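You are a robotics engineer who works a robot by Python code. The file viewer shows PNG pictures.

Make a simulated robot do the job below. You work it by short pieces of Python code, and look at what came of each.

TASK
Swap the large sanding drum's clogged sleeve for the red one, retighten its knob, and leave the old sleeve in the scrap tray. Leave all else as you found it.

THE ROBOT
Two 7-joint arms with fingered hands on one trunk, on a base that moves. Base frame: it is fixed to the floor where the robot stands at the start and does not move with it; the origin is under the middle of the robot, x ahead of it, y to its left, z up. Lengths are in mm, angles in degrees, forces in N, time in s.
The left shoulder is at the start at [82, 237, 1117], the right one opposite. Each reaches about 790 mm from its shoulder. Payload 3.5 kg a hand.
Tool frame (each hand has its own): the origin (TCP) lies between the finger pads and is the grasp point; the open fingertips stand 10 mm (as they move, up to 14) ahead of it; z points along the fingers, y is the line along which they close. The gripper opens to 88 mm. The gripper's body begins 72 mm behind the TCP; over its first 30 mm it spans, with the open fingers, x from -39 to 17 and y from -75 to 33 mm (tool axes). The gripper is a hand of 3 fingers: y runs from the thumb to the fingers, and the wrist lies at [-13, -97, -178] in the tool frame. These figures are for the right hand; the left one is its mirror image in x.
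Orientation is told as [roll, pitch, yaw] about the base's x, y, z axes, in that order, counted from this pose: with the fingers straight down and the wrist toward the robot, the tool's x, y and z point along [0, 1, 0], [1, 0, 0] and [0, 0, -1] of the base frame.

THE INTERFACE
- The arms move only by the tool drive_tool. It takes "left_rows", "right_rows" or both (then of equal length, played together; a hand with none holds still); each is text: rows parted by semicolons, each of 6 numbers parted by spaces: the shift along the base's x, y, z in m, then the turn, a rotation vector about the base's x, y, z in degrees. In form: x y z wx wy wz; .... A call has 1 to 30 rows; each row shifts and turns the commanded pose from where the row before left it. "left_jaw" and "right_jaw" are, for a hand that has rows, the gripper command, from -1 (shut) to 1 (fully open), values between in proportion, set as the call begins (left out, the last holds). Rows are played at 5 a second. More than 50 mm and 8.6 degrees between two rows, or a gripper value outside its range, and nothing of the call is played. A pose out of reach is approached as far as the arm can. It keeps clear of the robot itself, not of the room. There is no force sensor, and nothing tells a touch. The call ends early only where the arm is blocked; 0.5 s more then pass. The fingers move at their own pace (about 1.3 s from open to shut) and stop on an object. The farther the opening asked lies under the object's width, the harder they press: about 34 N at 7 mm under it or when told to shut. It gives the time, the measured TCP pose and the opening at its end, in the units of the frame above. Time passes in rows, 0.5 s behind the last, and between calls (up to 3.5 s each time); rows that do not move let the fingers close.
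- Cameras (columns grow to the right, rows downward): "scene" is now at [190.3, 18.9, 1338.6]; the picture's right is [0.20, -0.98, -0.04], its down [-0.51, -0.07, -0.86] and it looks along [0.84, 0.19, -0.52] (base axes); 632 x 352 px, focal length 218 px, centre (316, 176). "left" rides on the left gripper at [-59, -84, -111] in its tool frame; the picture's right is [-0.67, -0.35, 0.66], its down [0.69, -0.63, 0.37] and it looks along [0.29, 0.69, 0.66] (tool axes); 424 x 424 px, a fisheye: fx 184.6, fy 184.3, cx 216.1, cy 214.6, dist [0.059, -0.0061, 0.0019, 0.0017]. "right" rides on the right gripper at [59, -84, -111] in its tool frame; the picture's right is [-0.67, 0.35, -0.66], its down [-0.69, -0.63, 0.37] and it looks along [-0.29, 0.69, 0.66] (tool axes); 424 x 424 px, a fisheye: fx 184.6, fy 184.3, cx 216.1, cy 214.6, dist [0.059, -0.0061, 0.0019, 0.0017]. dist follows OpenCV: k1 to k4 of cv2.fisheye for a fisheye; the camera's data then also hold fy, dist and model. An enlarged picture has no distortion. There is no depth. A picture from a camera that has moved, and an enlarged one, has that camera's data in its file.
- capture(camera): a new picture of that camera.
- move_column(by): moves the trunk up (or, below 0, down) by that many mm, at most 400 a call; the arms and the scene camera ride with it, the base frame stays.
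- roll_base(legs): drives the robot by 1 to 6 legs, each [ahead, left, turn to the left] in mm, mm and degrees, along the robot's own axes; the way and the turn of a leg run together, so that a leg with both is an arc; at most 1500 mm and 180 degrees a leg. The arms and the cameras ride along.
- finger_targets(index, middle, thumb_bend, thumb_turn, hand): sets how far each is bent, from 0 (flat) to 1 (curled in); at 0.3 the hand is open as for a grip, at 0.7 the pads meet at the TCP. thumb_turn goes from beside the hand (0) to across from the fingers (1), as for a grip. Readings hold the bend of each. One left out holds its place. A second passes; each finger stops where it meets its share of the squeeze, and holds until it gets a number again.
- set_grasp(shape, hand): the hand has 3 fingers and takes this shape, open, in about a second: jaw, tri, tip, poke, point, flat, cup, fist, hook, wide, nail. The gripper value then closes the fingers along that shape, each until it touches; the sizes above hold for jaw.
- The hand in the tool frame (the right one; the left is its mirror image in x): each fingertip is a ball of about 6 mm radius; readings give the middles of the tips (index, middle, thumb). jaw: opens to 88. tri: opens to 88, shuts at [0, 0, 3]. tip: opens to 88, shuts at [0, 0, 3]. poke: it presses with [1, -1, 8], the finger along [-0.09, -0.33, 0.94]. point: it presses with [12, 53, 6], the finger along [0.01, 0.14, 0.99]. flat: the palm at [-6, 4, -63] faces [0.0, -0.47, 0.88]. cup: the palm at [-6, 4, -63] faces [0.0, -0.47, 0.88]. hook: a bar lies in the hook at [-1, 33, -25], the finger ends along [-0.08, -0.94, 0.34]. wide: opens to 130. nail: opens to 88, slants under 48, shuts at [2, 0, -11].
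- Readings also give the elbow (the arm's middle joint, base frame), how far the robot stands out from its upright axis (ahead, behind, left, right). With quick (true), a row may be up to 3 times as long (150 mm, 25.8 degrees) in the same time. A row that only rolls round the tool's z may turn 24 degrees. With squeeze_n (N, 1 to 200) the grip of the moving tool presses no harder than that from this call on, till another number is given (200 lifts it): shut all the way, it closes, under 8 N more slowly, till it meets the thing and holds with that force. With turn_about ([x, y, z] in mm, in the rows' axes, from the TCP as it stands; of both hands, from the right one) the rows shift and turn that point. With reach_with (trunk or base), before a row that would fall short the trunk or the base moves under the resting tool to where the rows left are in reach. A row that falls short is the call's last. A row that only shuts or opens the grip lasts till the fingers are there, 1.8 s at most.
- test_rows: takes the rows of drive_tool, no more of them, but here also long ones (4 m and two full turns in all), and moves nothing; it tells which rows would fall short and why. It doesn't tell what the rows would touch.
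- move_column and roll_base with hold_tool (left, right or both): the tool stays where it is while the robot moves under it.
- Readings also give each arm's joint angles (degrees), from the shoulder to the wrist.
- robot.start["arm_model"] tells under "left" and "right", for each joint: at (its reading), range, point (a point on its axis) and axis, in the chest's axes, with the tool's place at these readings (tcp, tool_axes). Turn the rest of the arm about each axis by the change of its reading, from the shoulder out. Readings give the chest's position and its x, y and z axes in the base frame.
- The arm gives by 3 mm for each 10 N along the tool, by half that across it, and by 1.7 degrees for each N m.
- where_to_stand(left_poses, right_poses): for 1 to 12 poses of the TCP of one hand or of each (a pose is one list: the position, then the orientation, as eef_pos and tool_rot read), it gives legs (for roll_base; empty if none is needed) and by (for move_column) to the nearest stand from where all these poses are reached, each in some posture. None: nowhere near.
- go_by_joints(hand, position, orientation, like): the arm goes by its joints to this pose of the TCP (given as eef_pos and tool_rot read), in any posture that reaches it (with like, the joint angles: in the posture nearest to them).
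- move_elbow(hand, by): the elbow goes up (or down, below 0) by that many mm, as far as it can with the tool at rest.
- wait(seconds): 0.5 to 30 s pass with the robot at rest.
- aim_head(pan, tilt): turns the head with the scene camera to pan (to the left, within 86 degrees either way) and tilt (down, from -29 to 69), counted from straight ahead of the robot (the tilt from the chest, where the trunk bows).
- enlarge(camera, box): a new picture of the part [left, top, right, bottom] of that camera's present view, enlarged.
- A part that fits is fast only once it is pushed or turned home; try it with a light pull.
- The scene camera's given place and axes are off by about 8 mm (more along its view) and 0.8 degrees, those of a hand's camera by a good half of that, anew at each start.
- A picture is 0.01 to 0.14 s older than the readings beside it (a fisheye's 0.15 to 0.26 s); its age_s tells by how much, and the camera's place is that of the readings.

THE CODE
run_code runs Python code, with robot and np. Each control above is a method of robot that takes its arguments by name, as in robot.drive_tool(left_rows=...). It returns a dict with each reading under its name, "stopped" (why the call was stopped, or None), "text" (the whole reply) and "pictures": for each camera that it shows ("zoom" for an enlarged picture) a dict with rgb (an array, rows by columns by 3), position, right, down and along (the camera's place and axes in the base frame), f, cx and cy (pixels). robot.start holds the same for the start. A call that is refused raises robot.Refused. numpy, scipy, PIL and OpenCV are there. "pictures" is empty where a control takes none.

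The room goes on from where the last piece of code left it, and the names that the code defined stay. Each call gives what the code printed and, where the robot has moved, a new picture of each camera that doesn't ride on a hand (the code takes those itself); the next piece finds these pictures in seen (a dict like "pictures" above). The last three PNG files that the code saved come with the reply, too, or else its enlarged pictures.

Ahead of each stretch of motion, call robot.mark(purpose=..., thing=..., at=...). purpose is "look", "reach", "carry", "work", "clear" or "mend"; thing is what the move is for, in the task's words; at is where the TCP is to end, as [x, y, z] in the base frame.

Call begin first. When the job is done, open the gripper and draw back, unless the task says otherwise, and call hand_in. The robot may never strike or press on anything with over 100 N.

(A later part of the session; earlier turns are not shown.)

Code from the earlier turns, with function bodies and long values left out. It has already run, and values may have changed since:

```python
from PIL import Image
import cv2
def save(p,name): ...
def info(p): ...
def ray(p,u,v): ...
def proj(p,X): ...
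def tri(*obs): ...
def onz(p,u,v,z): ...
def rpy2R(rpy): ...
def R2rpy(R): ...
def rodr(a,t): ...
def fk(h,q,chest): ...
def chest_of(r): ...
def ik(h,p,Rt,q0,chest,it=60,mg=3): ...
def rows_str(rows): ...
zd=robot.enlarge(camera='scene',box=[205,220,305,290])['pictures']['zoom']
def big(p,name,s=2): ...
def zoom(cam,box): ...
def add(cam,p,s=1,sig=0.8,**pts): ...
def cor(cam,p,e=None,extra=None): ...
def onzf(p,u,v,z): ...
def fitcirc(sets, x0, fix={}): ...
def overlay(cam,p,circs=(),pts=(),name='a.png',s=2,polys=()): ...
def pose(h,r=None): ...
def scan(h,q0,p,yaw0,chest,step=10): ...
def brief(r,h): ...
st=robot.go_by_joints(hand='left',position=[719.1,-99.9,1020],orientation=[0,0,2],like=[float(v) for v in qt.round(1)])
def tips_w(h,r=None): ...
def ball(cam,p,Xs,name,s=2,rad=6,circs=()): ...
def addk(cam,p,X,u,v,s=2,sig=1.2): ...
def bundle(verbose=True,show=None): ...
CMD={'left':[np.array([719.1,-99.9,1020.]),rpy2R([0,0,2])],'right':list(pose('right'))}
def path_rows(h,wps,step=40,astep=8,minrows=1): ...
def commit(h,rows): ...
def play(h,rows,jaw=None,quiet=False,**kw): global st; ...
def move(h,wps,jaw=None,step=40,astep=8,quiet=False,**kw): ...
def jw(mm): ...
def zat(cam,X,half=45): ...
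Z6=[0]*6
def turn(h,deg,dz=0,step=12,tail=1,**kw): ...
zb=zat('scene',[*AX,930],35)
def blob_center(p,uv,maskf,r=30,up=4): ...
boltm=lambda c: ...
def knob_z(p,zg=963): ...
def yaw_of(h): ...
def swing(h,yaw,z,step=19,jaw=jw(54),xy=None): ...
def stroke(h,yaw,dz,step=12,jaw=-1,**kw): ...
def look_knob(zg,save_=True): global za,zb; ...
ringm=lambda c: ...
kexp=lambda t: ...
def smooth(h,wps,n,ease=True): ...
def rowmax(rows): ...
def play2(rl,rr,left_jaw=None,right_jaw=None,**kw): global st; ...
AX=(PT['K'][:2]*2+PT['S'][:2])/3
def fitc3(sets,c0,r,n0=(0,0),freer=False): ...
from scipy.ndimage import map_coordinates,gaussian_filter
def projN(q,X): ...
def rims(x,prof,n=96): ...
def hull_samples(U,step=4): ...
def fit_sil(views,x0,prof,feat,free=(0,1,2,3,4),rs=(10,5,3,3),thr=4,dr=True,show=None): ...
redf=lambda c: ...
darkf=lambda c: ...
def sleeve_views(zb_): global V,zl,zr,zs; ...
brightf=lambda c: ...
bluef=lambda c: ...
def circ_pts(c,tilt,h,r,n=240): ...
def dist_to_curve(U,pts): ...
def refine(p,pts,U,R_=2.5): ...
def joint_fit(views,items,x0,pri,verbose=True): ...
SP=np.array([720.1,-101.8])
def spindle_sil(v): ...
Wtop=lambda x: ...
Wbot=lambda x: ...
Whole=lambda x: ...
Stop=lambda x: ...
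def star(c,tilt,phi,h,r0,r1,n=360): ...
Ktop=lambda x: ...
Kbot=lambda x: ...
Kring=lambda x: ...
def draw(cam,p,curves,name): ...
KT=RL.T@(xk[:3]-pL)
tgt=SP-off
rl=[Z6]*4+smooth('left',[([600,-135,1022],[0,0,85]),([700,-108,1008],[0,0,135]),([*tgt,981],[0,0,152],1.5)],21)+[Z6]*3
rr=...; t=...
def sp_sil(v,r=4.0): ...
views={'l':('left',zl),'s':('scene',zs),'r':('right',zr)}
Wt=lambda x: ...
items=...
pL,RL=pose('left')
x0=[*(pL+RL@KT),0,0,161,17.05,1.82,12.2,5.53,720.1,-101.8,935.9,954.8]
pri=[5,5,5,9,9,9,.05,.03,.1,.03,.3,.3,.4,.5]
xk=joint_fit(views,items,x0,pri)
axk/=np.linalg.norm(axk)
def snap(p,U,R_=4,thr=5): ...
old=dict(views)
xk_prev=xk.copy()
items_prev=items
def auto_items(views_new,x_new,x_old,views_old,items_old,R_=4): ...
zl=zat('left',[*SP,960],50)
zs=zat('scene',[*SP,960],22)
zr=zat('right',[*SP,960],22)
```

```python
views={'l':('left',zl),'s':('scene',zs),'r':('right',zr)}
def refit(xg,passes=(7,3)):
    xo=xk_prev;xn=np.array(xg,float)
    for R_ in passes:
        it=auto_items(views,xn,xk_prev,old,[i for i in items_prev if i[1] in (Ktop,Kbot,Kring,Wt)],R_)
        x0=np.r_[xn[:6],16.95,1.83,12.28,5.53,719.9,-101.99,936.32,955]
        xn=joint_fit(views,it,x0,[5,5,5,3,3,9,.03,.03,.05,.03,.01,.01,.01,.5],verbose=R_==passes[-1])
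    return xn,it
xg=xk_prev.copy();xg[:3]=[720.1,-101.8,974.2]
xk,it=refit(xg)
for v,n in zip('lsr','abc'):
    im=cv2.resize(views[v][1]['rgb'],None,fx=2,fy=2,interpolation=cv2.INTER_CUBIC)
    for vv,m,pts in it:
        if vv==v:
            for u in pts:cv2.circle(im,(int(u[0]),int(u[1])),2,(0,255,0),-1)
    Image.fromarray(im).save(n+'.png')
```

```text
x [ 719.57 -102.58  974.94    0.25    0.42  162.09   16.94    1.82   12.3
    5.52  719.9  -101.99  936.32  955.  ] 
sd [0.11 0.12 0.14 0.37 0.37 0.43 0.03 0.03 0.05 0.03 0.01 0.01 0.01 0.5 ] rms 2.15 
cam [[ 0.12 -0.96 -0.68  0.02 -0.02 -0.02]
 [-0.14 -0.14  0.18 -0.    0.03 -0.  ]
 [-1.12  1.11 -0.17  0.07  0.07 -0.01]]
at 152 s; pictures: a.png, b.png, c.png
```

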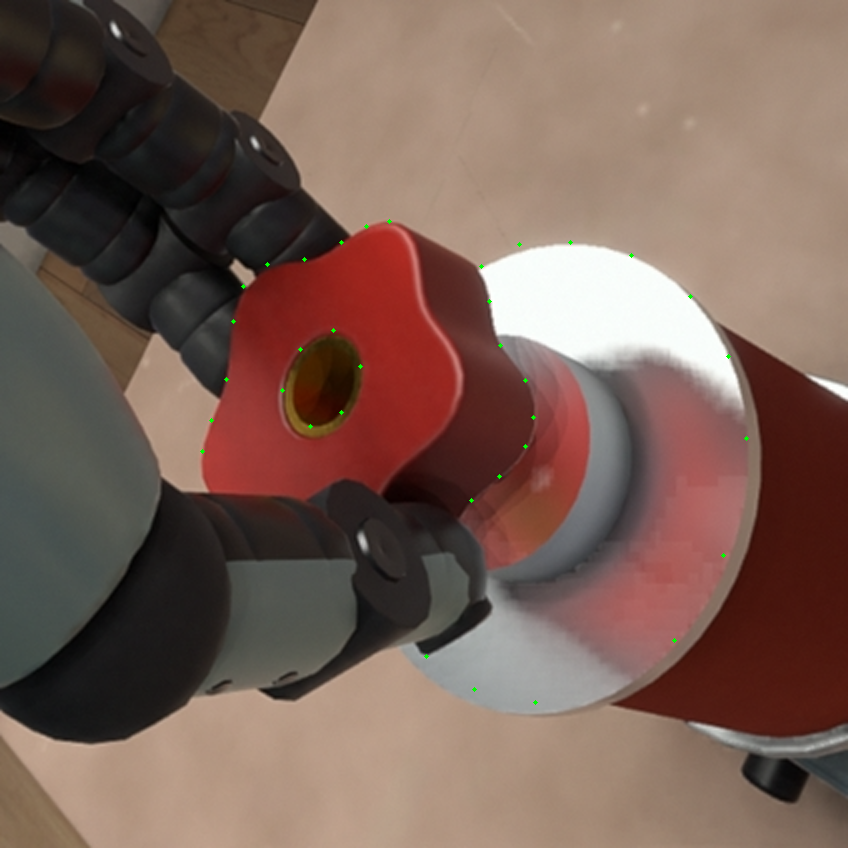

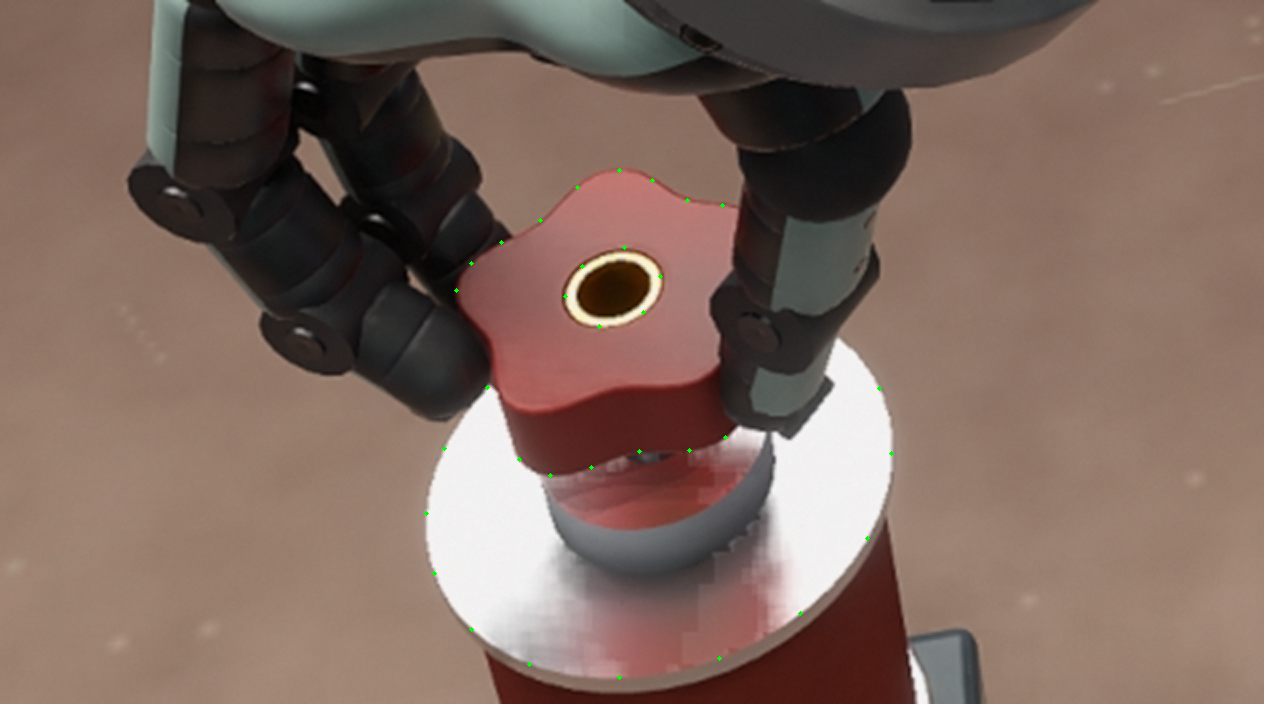

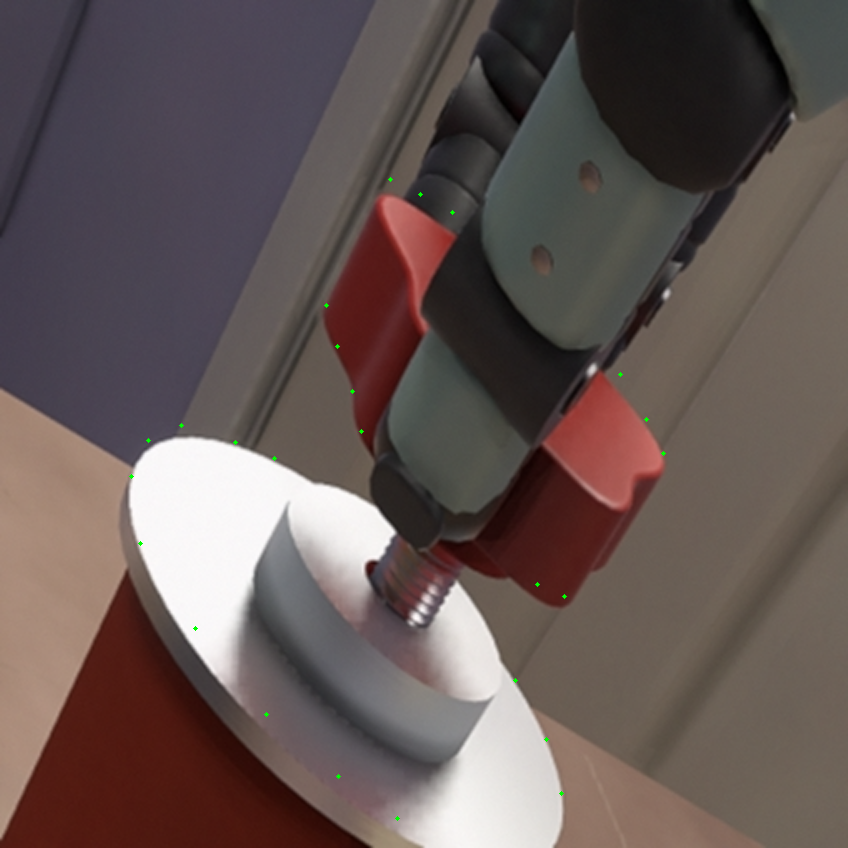

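```python
items=[('l',Ktop,[(202,457),(209,425),(226,385),(233,327),(244,292),(267,269),(304,261),(339,245),(364,228),(389,222)]),
 ('l',Kbot,[(534,422),(525,449),(500,479),(470,502),(525,387),(500,352),(490,307)]),
 ('l',Kring,[(284,397),(300,354),(335,334),(362,372),(345,419),(312,438)]),
 ('s',Ktop,[(457,290),(470,260),(502,241),(542,220),(577,186),(622,170),(657,179),(692,199),(727,204)]),
 ('s',Kbot,[(521,460),(551,474),(591,466),(641,453),(691,449),(726,437)]),
 ('s',Kring,[(564,297),(582,263),(627,248),(664,277),(647,313),(602,328)]),
 ('r',Ktop,[(388,195),(418,208),(448,227),(618,385),(648,427),(664,463)]),
 ('r',Kbot,[(324,320),(340,357),(353,403),(364,441),(559,605),(534,595)]),
 ('l',Wt,[(490,266),(530,249),(580,244),(640,263),(700,305),(735,365),(746,445),(724,560),(680,640),(545,716),(480,704),(430,674)]),
 ('s',Wt,[(426,515),(443,450),(485,393),(433,575),(468,633),(528,667),(618,677),(718,659),(798,613),(866,540),(891,455),(878,390)]),
 ('r',Wt,[(183,436),(148,448),(129,487),(148,552),(198,637),(268,722),(338,784),(398,824),(238,448),(278,464),(520,690),(550,750),(563,805)])]
x0=[720.1,-101.8,974.2,0,0,161.6,16.95,1.83,12.28,5.53,719.9,-101.99,936.32,955]
xk=joint_fit(views,items,x0,[5,5,5,3,3,9,.03,.03,.05,.03,.01,.01,.01,.5])
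```

```text
x [ 719.51 -102.27  974.45   -0.16   -0.33  161.67   16.91    1.84   12.3
    5.54  719.9  -101.99  936.32  955.  ] 
sd [0.11 0.1  0.11 0.33 0.29 0.4  0.04 0.03 0.05 0.03 0.01 0.01 0.01 0.5 ] rms 0.91 
cam [[ 0.88 -0.73  1.43  0.15 -0.1  -0.02]
 [-0.29  0.08  0.59  0.02  0.02 -0.05]
 [-0.88  0.17 -0.1   0.06 -0.01  0.  ]]
at 152 s; pictures: none, as the robot has not moved
```

```python
robot.mark(purpose='work',thing='knob',at=[718,-103,963])
play('left',[[.0005,.0004,-.002,0,0,0],[0,0,-.0025,0,0,0],[0,0,-.002,0,0,0],[0,0,-.002,0,0,0],Z6,Z6])
kz=look_knob(967.5,save_=False)
zr=zat('right',[*SP,955],22);big(zr,'a.png');zs=zat('scene',[*SP,955],22);ball('scene',zs,[],'b.png',circs=[[*SP,967.5,5.5],[719.9,-102,936.3,28.4]])
```

```text
left t 153.6 pos [717.1, -103.9, 964.5] rot [0.1, 0.1, 151.4] w 21.3 err [-0.5  0.1  0.5] [-0.1 -0.  -0.6] stopped None []
   tips [[-5.0, 19.0, 3.5], [7.4, 15.7, 3.2], [-1.2, -22.1, 2.4]] q [140.6, 19.1, -120.7, 93.7, 139.9, -92.8, 172.0] elbow [583.1, -262.9, 1312.6]
knob top (np.float64(967.1), np.float64(0.18), (22.5, 30.6), array([-0.5, -1.3]))
at 154 s; pictures: scene, a.png, b.png
```

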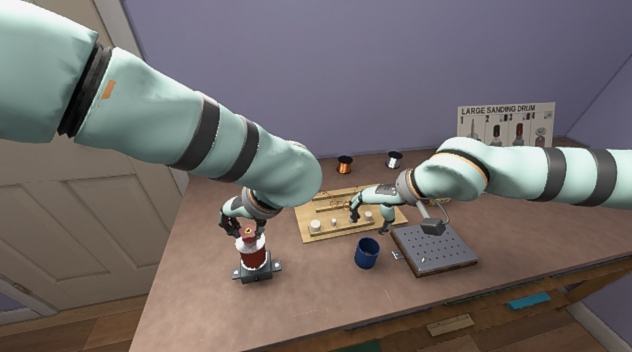

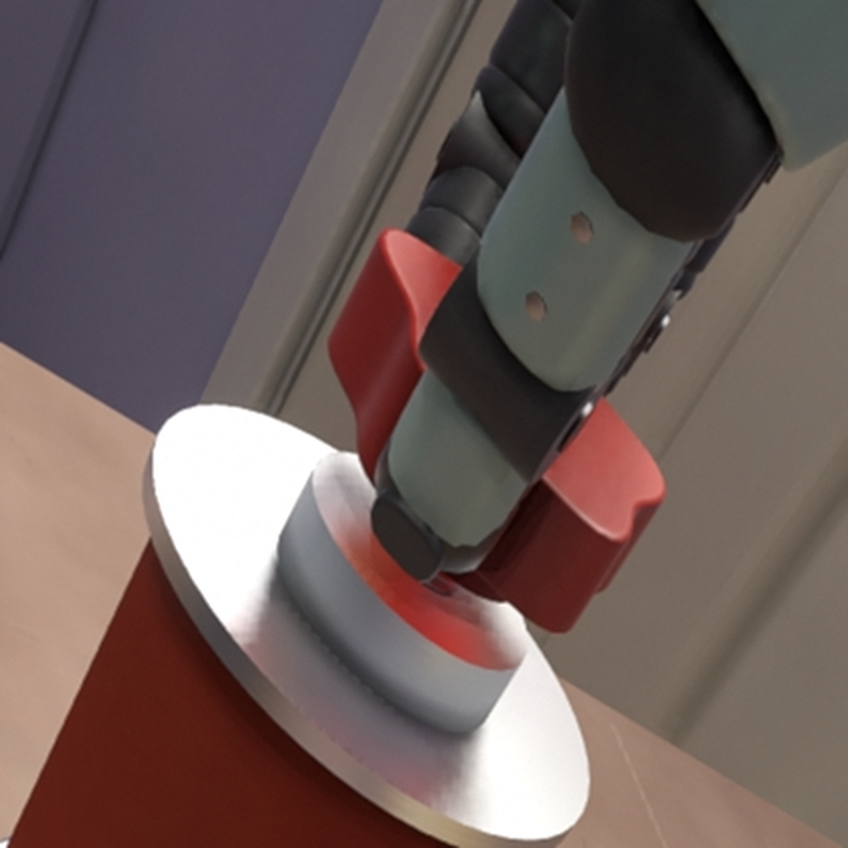

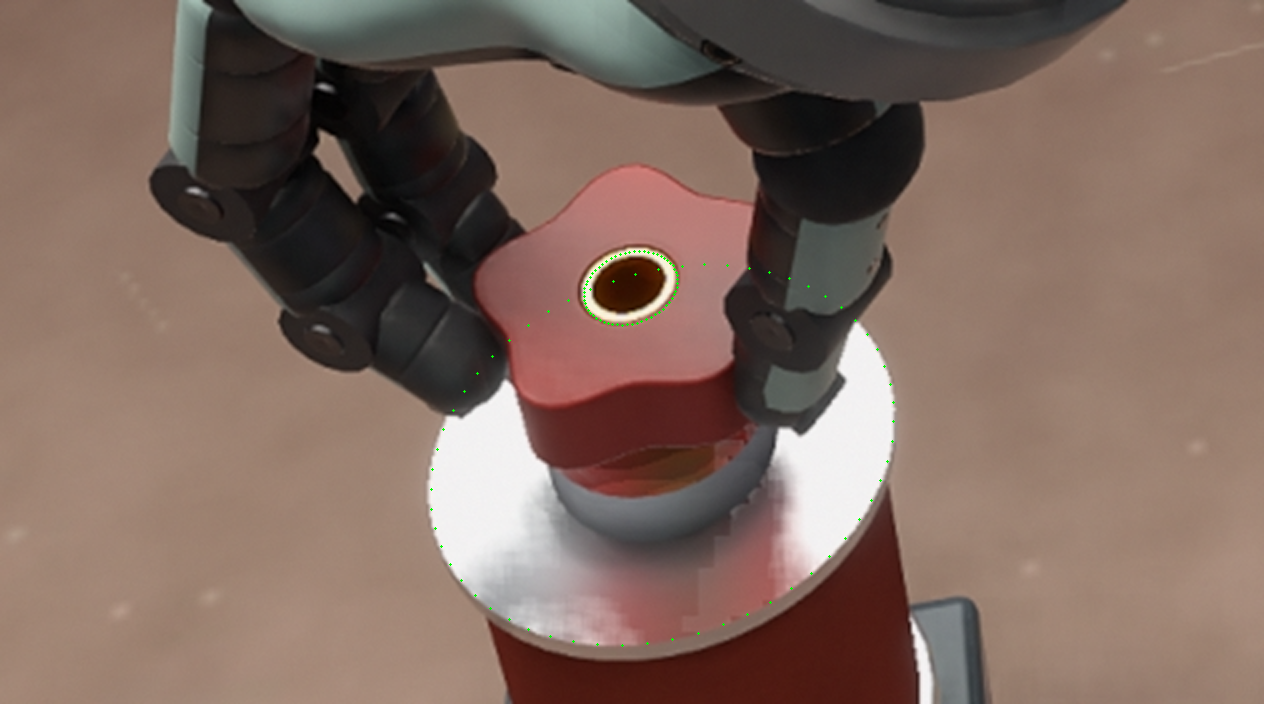

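```python
def orbit(h,off,steps,dz):
    v=-np.array(off,float);rows=[];tot=sum(abs(s) for s in steps)
    for s in steps:
        c_,s_=np.cos(np.radians(s)),np.sin(np.radians(s));v2=np.array([c_*v[0]-s_*v[1],s_*v[0]+c_*v[1]])
        rows.append([*((v2-v)/1000),dz*abs(s)/tot/1000,0,0,s]);v=v2
    return rows
d=-60-yaw_of('left');steps=[-3,-6]+[(d+14)/24]*24+[-5]
rows=orbit('left',[2.4,1.8],steps,-2.6)+[Z6,Z6];print(len(rows),rowmax(rows))
t=robot.test_rows(left_rows=rows_str(rows))['text'];print(t.split('\n')[0])
if t.startswith('every'):
    play('left',rows)
    zl=zat('left',[*SP,962],50);ball('left',zl,[],'a.png',circs=[[*SP,966.9,5.5],[719.9,-102,936.3,28.4]])
    zr=zat('right',[*SP,955],22);ball('right',zr,[],'b.png',circs=[[*SP,966.9,5.5],[719.9,-102,936.3,28.4]])
```

```text
29 (np.float64(0.4), np.float64(8.2))
every row is in reach
left t 159.5 pos [722.7, -100.5, 963.3] rot [0.0, -0.4, -60.1] w 21.0 err [-0.3  1.4  1.9] [-0.3 -0.2 -0.1] stopped None []
   tips [[-5.0, 19.0, 3.5], [9.6, 15.7, 3.4], [-1.2, -22.1, 2.4]] q [95.7, 32.2, -68.7, 69.7, 164.4, -116.0, -52.0] elbow [459.1, -193.2, 1126.3]
at 160 s; pictures: scene, a.png, b.png
```

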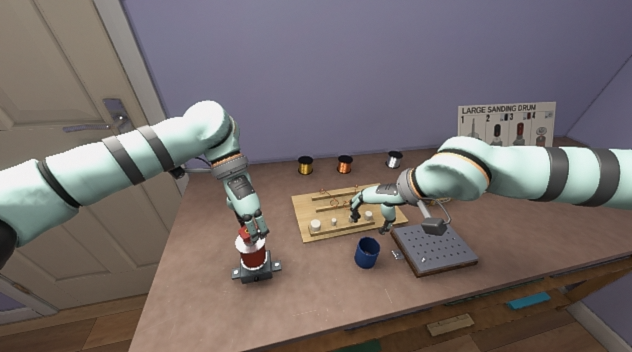

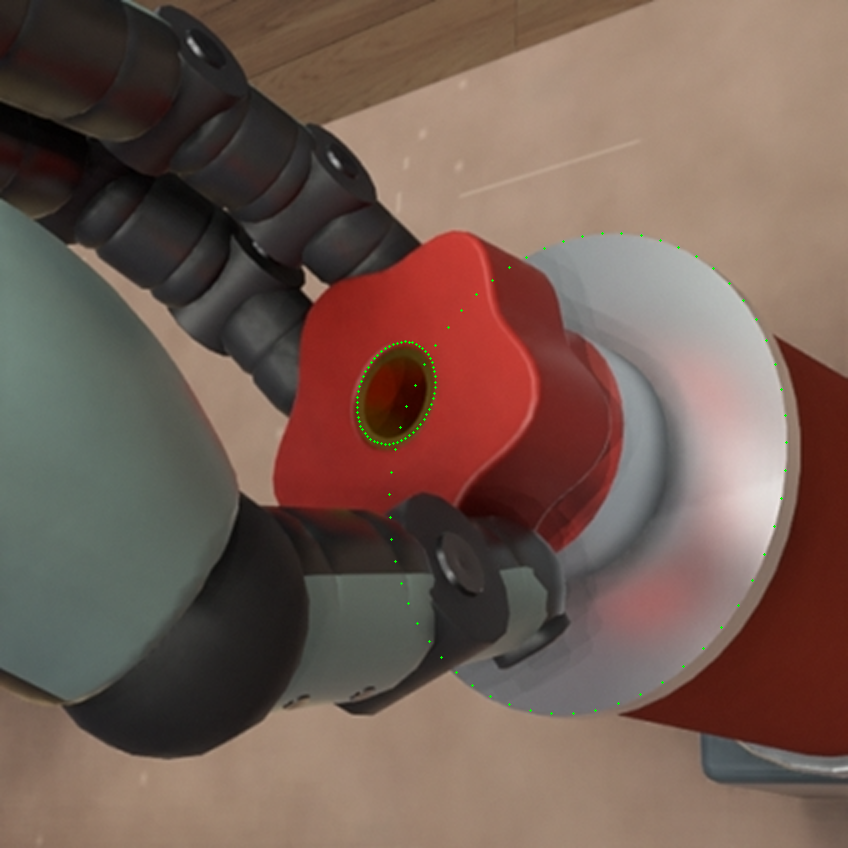

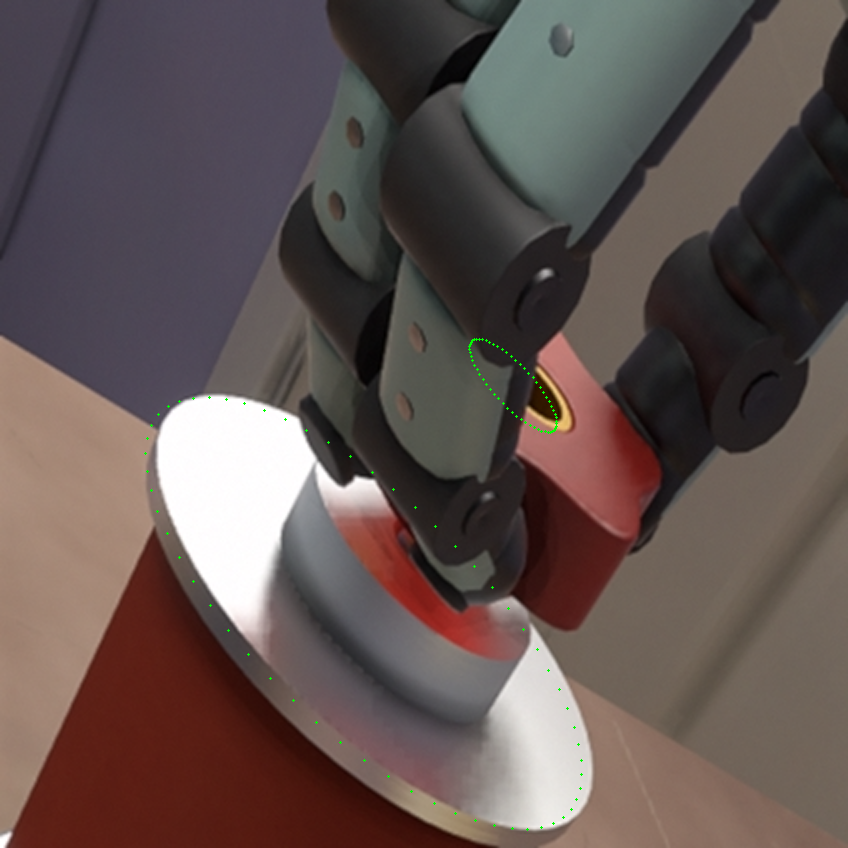

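```python
swing('left',154,963.6,xy=[720.5,-101.5])
kz=look_knob(966.4)
```

```text
left t 164.2 pos [720.2, -102.7, 962.4] rot [-0.2, 0.1, 153.8] w 55.3 err [-0.3 -1.2 -1.2] [ 0.1 -0.2 -0.2] stopped None []
knob top (np.float64(966.4), np.float64(0.24), (22.6, 30.9), array([-0.3, -1.3]))
at 164 s; pictures: scene, a.png, b.png
```

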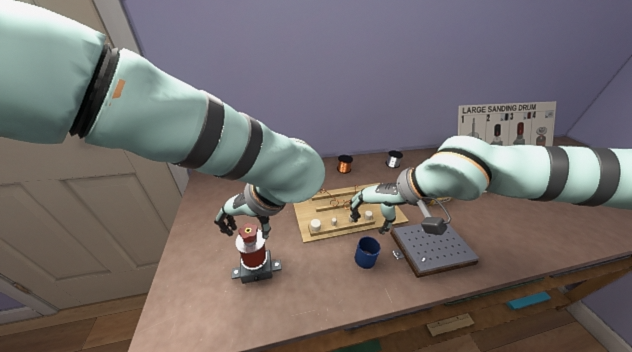

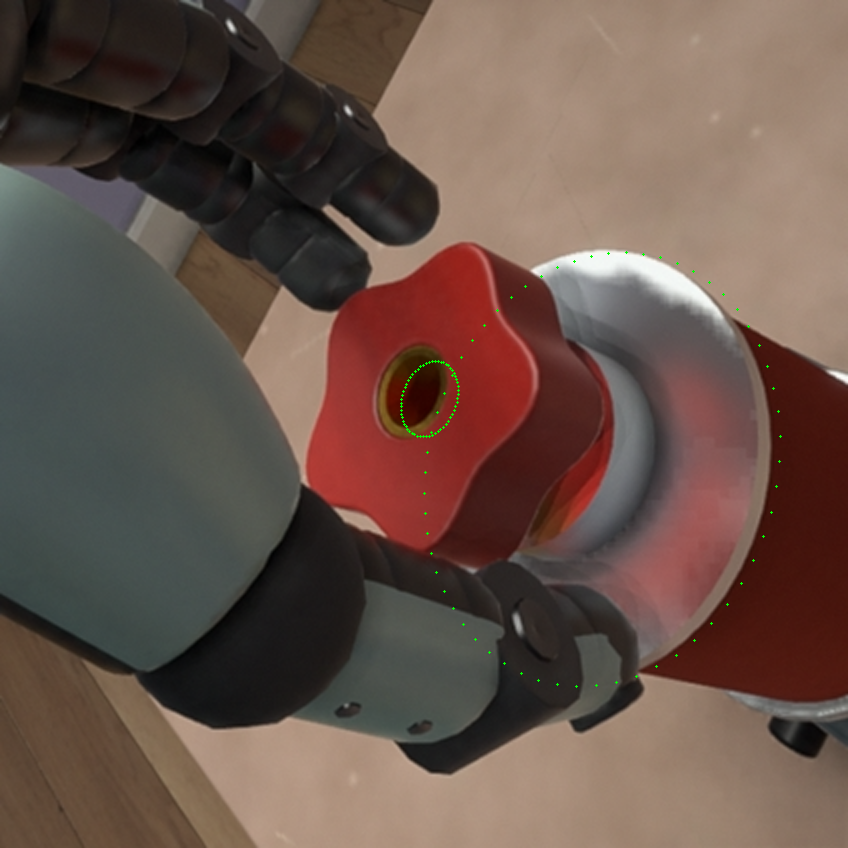

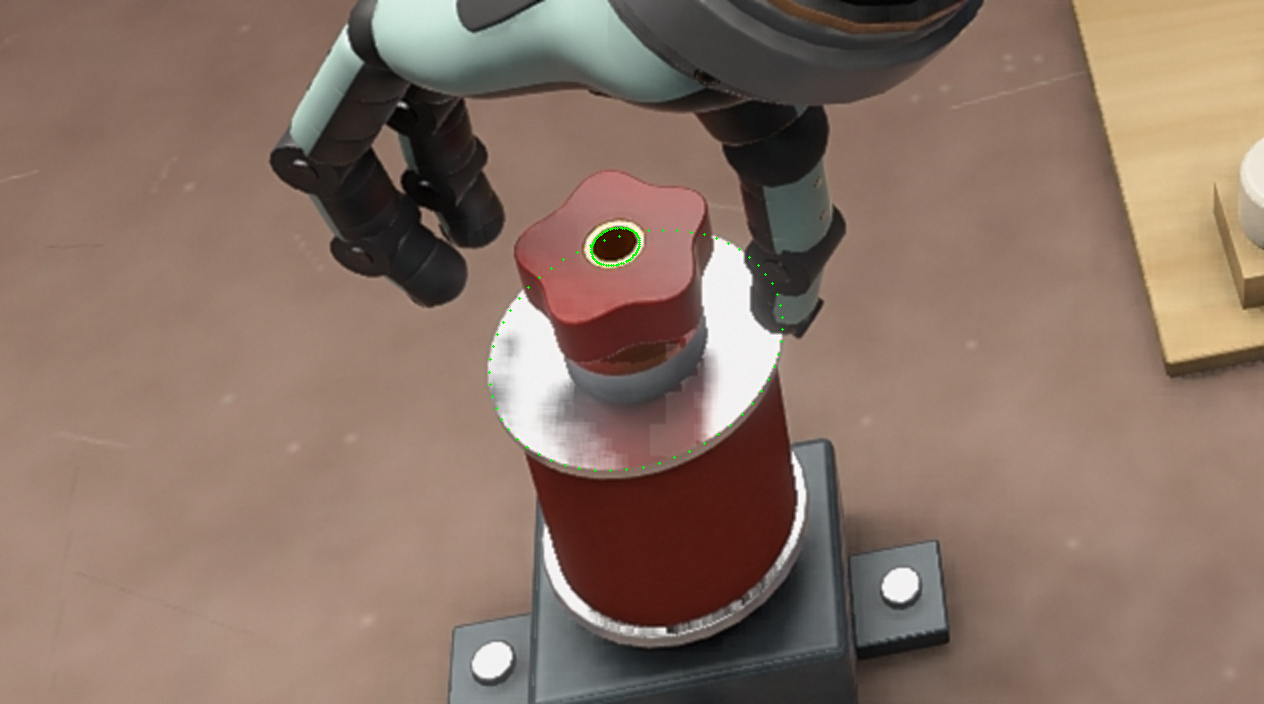

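```python
def knob_phase(p,kz):
    q=cor('scene',p);c=blob_center(p,proj(q,[*AX,kz]),ringm,22)[0];off=c-proj(q,[*AX,kz])
    t=np.radians(np.arange(0,360,2.));acc=0
    for r_ in (16.2,16.7,17.2,17.7):
        U=projN(q,np.c_[AX[0]+r_*np.cos(t),AX[1]+r_*np.sin(t),np.full(len(t),kz)])+off
        C=np.array([map_coordinates(p['rgb'][...,k].astype(float),[U[:,1]-.5,U[:,0]-.5],order=1) for k in range(3)])
        m=np.clip((C[0]-105)/30,0,1)*np.clip((C[0]-C[1]-38)/15,0,1);acc=acc+(m*np.exp(5j*t)).sum()
    return round(np.degrees(np.angle(acc))/5%72,1)
print('start phase',knob_phase(zd,962.1),'now',knob_phase(zb,966.4))
done=212
for i in range(4):
    stroke('left',-60,dz=-1.9,quiet=True);done+=214
    if st['stopped']:break
    ke=967.1-1.25*done/360
    swing('left',154,ke-2.6,xy=[720.5,-101.5])
    kz=look_knob(ke)
    if kz is None:break
    print('done',done,'expected',round(ke,2),'phase',knob_phase(zb,kz))
    if abs(kz-ke)>0.4 or st['stopped']:break
```

```text
start phase 4.2 now 23.8
left t 170.3 pos [721.9, -100.2, 962.6] rot [0.4, -0.4, -60.2] w 21.7 err [1.4 1.3 0.9] [-0.1 -0.5 -0.2] stopped None []
left t 175.4 pos [721.7, -103.1, 962.6] rot [0.1, 0.1, 153.8] w 54.4 err [ 1.2 -1.6 -0.4] [-0.1 -0.  -0.2] stopped None []
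knob top (np.float64(965.7), np.float64(0.31), (22.6, 30.6), array([-0.5, -1.2]))
done 426 expected 965.62 phase 31.2
left t 181.1 pos [720.6, -100.9, 961.7] rot [0.5, -0.5, -60.1] w 22.6 err [0.1 0.6 0.6] [-0.2 -0.7 -0.1] stopped None []
left t 185.6 pos [719.4, -100.0, 962.5] rot [0.0, 0.0, 154.0] w 53.8 err [-1.1  1.5  0.2] [ 0.  0. -0.] stopped None []
knob top (np.float64(965.0), np.float64(0.33), (22.5, 30.8), array([-0.5, -1.4]))
done 640 expected 964.88 phase 29.1
left t 191.7 pos [716.9, -103.1, 960.9] rot [0.3, -0.4, -59.9] w 24.1 err [-3.6 -1.6  0.5] [-0.2 -0.5  0.1] stopped None []
left t 196.2 pos [719.3, -101.5, 962.4] rot [0.0, 0.0, 154.0] w 53.9 err [-1.2  0.   0.9] [0. 0. 0.] stopped None []
knob top (np.float64(964.3), np.float64(0.25), (22.4, 30.5), array([-0.5, -1.4]))
done 854 expected 964.13 phase 43.3
left t 202.4 pos [719.2, -102.2, 960.5] rot [0.1, -0.4, -60.2] w 23.4 err [-1.3 -0.7  0.9] [-0.3 -0.3 -0.2] stopped None []
left t 206.9 pos [720.3, -101.6, 961.1] rot [-0.2, 0.0, 154.2] w 53.7 err [-0.2 -0.1  0.3] [ 0.2 -0.1  0.2] stopped None []
knob top (np.float64(963.5), np.float64(0.4), (22.7, 30.8), array([-0.7, -1.3]))
done 1068 expected 963.39 phase 50.7
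at 207 s; pictures: scene, a.png, b.png
```

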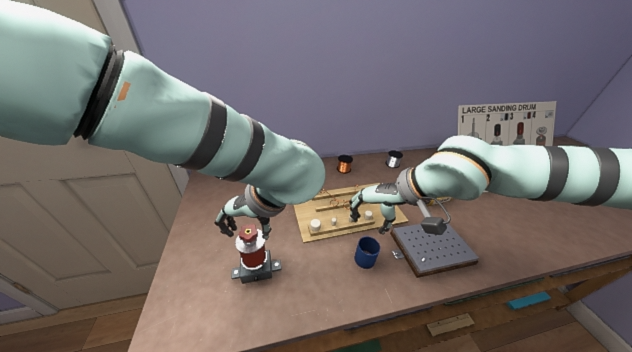

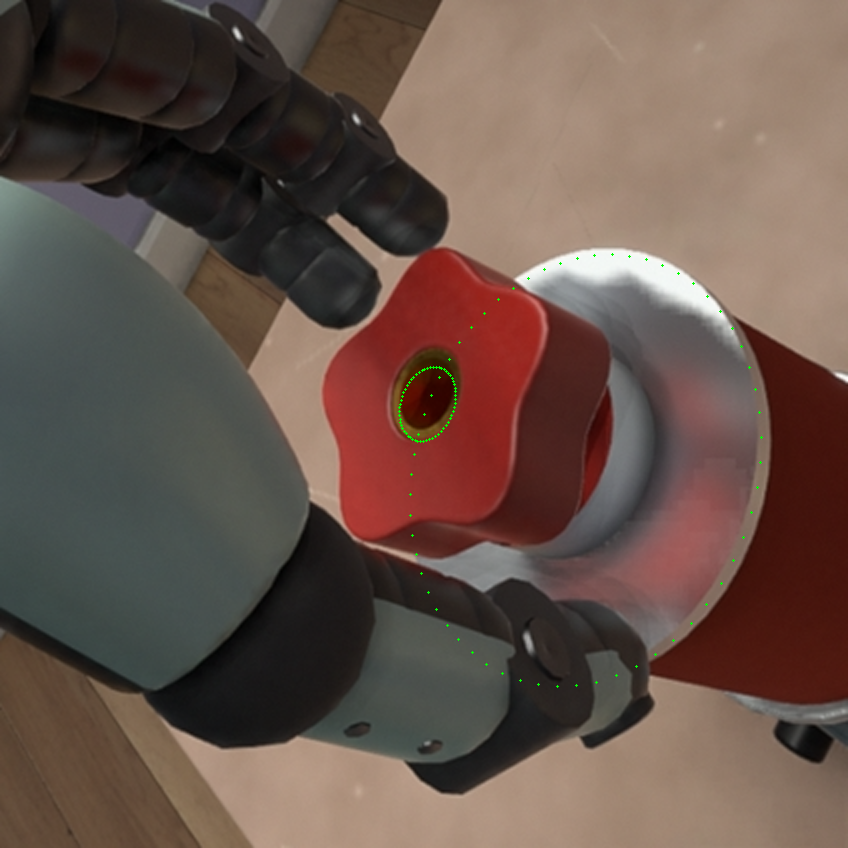

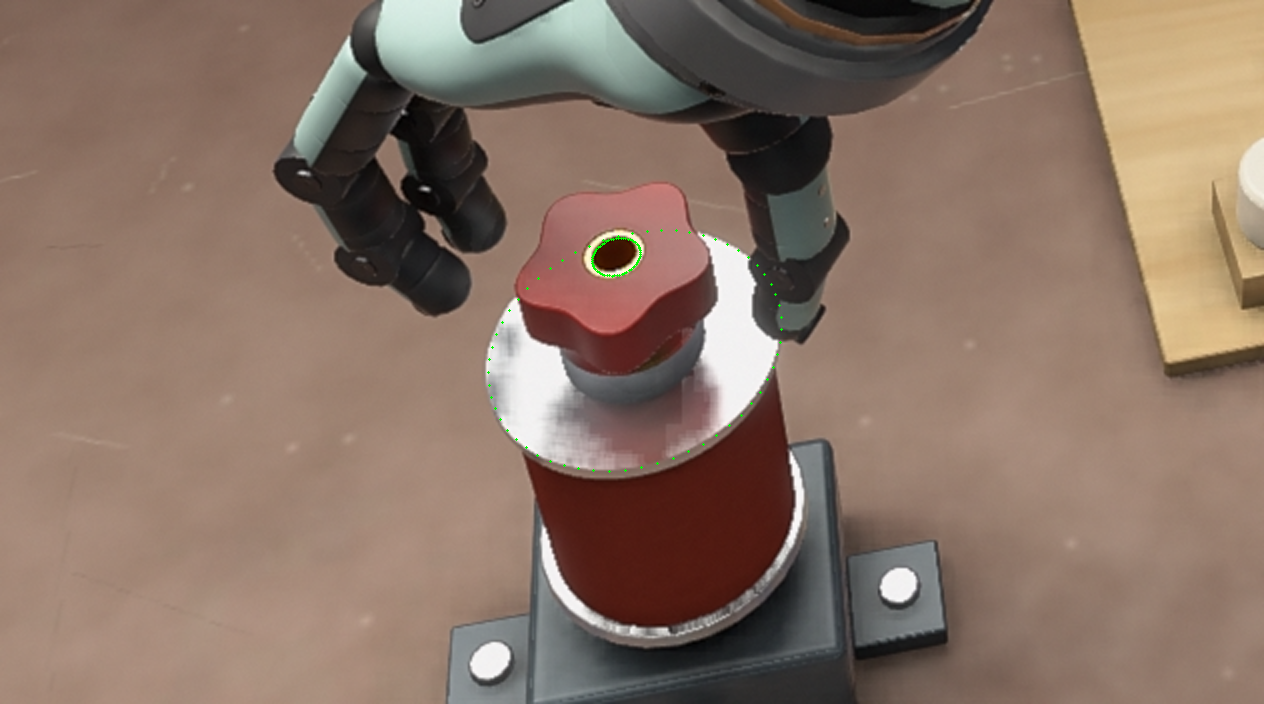

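```python
stroke('left',-5,dz=-1.4,quiet=True)
kz=look_knob(962.95);ph=knob_phase(zb,962.95);print('phase',ph)
y=ph-2.6
while y<76:y+=72
print('next grip',y)
swing('left',y,960.0,xy=[720.5,-101.8])
stroke('left',y-140,dz=-1.2,quiet=True)
kz=look_knob(962.5);ph=knob_phase(zb,962.5);print('phase',ph)
```

```text
left t 212.0 pos [719.0, -100.4, 959.9] rot [-0.1, -0.5, -5.2] w 22.7 err [-1.5  1.1  0.5] [-0.1 -0.5 -0.2] stopped None []
knob top (np.float64(962.9), np.float64(0.5), (22.7, 30.5), array([-0.6, -1. ]))
phase 17.8
next grip 87.2
left t 215.1 pos [720.2, -103.4, 960.6] rot [0.0, 0.2, 87.3] w 53.2 err [-0.3 -1.6  0.6] [-0.2  0.   0.1] stopped None []
left t 219.6 pos [720.5, -100.5, 959.8] rot [0.1, -0.4, -52.8] w 23.3 err [0.  1.3 1. ] [-0.3 -0.3  0. ] stopped None []
knob top (np.float64(962.4), np.float64(1.13), (19.9, 25.9), array([-0.4, -1.3]))
phase 30.4
at 220 s; pictures: scene, a.png, b.png
```

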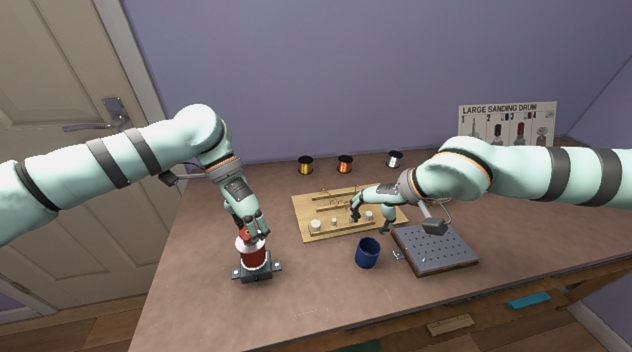

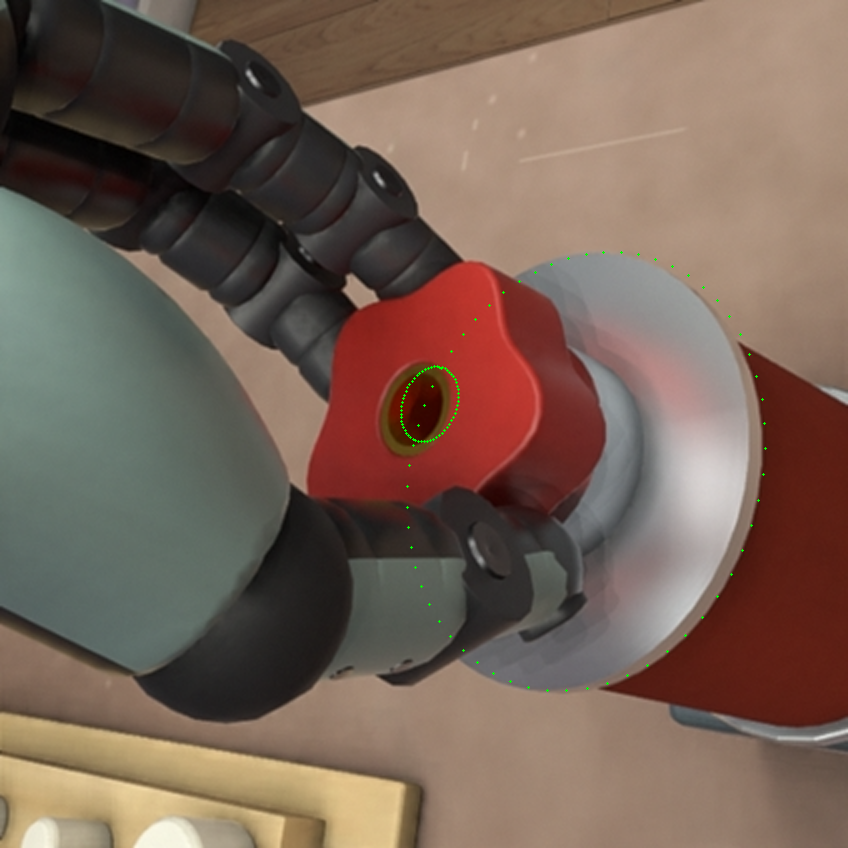

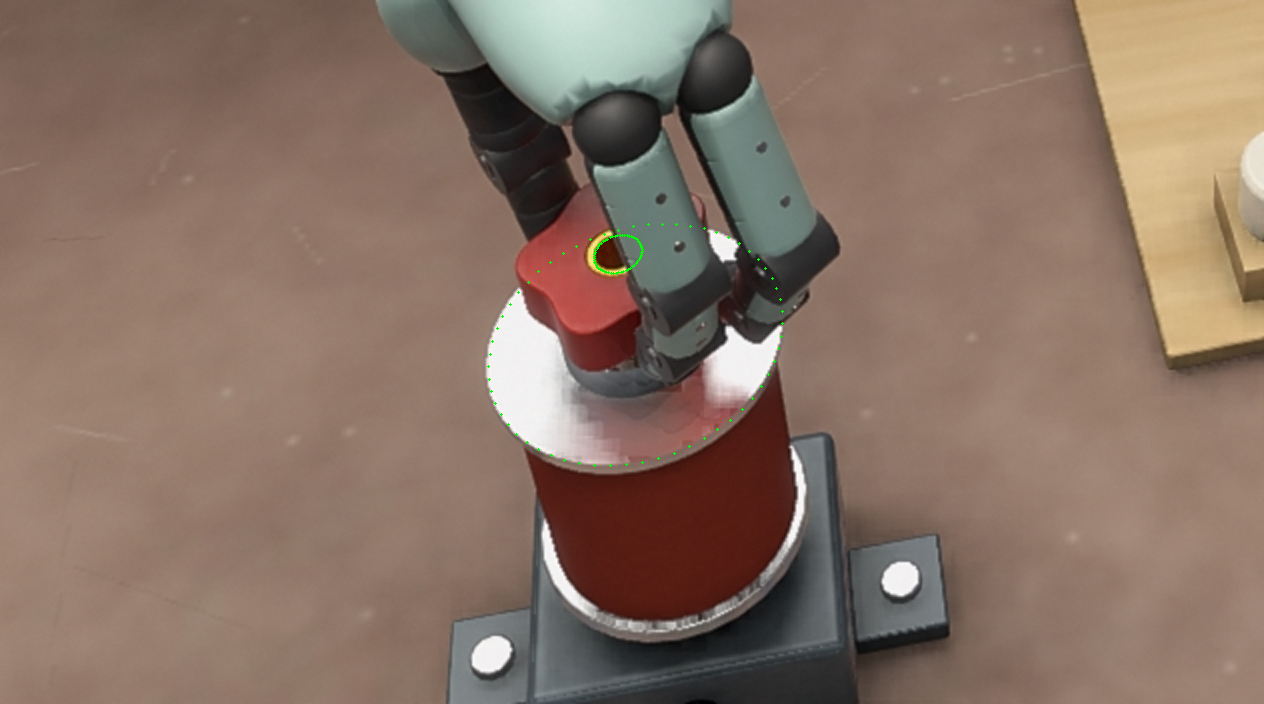

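```python
swing('left',96,959.2,xy=[720.5,-101.8])
rows=[Z6]*3+[[0,0,0,0,0,-4]]+[[0,0,-.00008,0,0,-11]]*6+[[0,0,0,0,0,-8]]*2+[[0,0,0,0,0,-5]]*3+[Z6]*2
play('left',rows,jaw=-1)
kz=look_knob(962.1);ph=knob_phase(zb,962.1);print('phase',ph,'hand',st['left_tool_rot'][2])
```

```text
left t 223.3 pos [720.5, -101.9, 959.8] rot [0.0, -0.1, 96.1] w 53.6 err [ 0.  -0.1  0.6] [0.1 0.  0.1] stopped None []
left t 227.7 pos [720.5, -101.2, 959.0] rot [0.0, -0.4, -4.8] w 23.3 err [0.  0.6 0.3] [-0.  -0.4  0.2] stopped None []
   tips [[-5.0, 20.7, 3.1], [10.7, 18.0, 3.5], [-1.0, -21.5, 1.9]] q [92.6, 50.1, -72.5, 97.9, 130.1, -65.9, -15.8] elbow [371.1, -222.9, 1146.1]
knob top (np.float64(962.1), np.float64(0.35), (22.6, 30.3), array([-0.4, -1.2]))
phase 6.6 hand -4.8
at 228 s; pictures: scene, a.png, b.png
```

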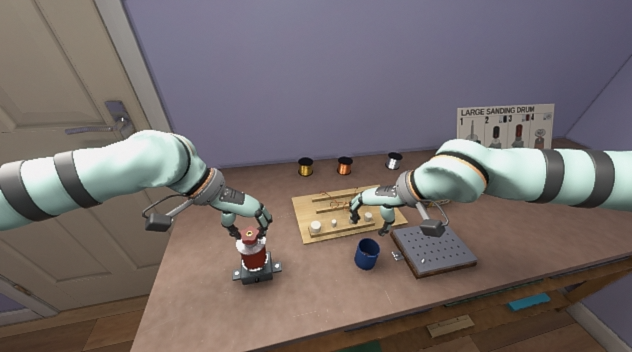

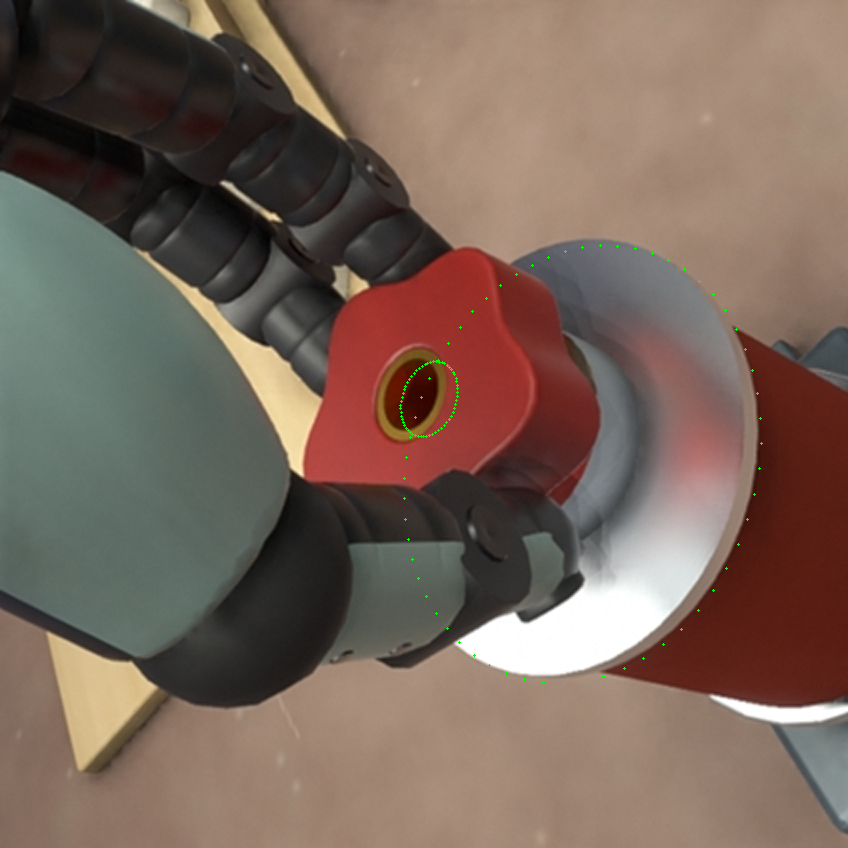

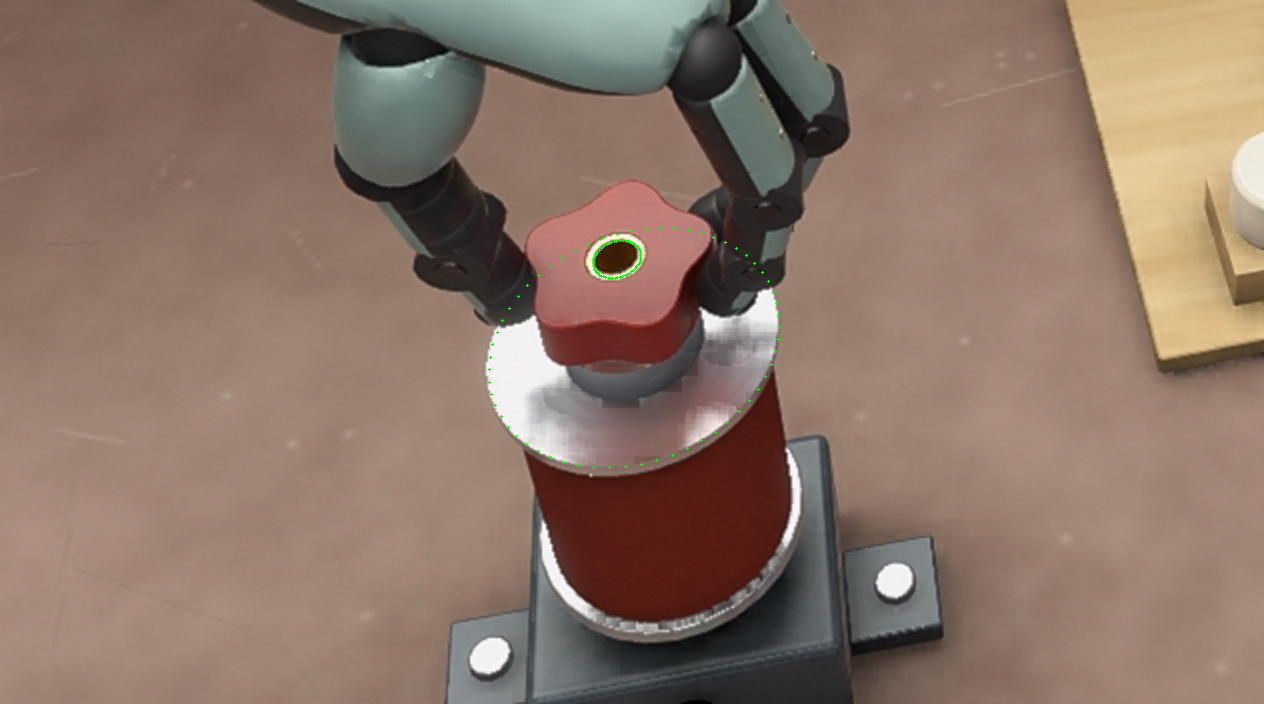

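```python
prev=ph
for i in range(4):
    play('left',[[0,0,0,0,0,-4]]*3+[Z6]*2)
    kz=look_knob(962.0);ph=knob_phase(zb,962.0);mv=(prev-ph+36)%72-36;prev=ph
    print('phase',ph,'knob moved',round(mv,1),'hand',st['left_tool_rot'][2])
    if mv<7 or st['stopped']:break
```

```text
left t 228.9 pos [720.6, -101.0, 959.0] rot [-0.1, -0.4, -16.9] w 23.2 err [0.1 0.8 0.3] [-0.2 -0.4  0.1] stopped None []
   tips [[-5.0, 20.7, 3.1], [9.6, 18.3, 2.8], [0.2, -21.4, 2.6]] q [93.5, 47.4, -71.6, 92.3, 140.4, -74.8, -28.1] elbow [384.9, -213.1, 1136.5]
knob top (np.float64(962.1), np.float64(0.3), (22.6, 30.8), array([-0.4, -1.3]))
phase 65.8 knob moved 12.8 hand -16.9
left t 230.1 pos [720.8, -101.2, 958.9] rot [-0.1, -0.5, -28.8] w 23.1 err [0.3 0.6 0.2] [-0.3 -0.4  0.2] stopped None []
   tips [[-5.0, 20.7, 3.1], [9.6, 18.3, 2.8], [0.2, -21.4, 2.6]] q [93.2, 43.6, -70.0, 86.3, 147.8, -85.4, -37.0] elbow [402.5, -207.0, 1131.1]
knob top (np.float64(962.1), np.float64(0.3), (22.5, 30.5), array([-0.3, -1.4]))
phase 55.3 knob moved 10.5 hand -28.8
left t 231.2 pos [720.7, -101.4, 958.9] rot [0.2, -0.6, -40.8] w 23.1 err [0.2 0.4 0.2] [-0.2 -0.6  0.2] stopped None []
   tips [[-5.0, 20.7, 3.1], [9.6, 18.3, 2.8], [0.2, -21.4, 2.6]] q [93.7, 39.7, -69.2, 80.3, 154.4, -96.3, -44.4] elbow [421.3, -200.2, 1128.4]
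knob top (np.float64(962.1), np.float64(0.36), (22.2, 30.5), array([-0.4, -1.2]))
phase 41.2 knob moved 14.1 hand -40.8
left t 232.4 pos [721.0, -101.3, 958.8] rot [0.2, -0.4, -52.8] w 23.1 err [0.5 0.5 0.1] [-0.2 -0.4  0.2] stopped None []
   tips [[-5.0, 20.7, 3.1], [9.6, 18.3, 2.8], [0.2, -21.4, 2.6]] q [95.0, 35.5, -69.6, 74.2, 160.6, -107.4, -50.2] elbow [444.3, -200.0, 1127.6]
knob top (np.float64(962.0), np.float64(1.17), (20.1, 26.0), array([-0.3, -1.4]))
phase 30.2 knob moved 11.0 hand -52.8
at 232 s; pictures: scene, a.png, b.png
```

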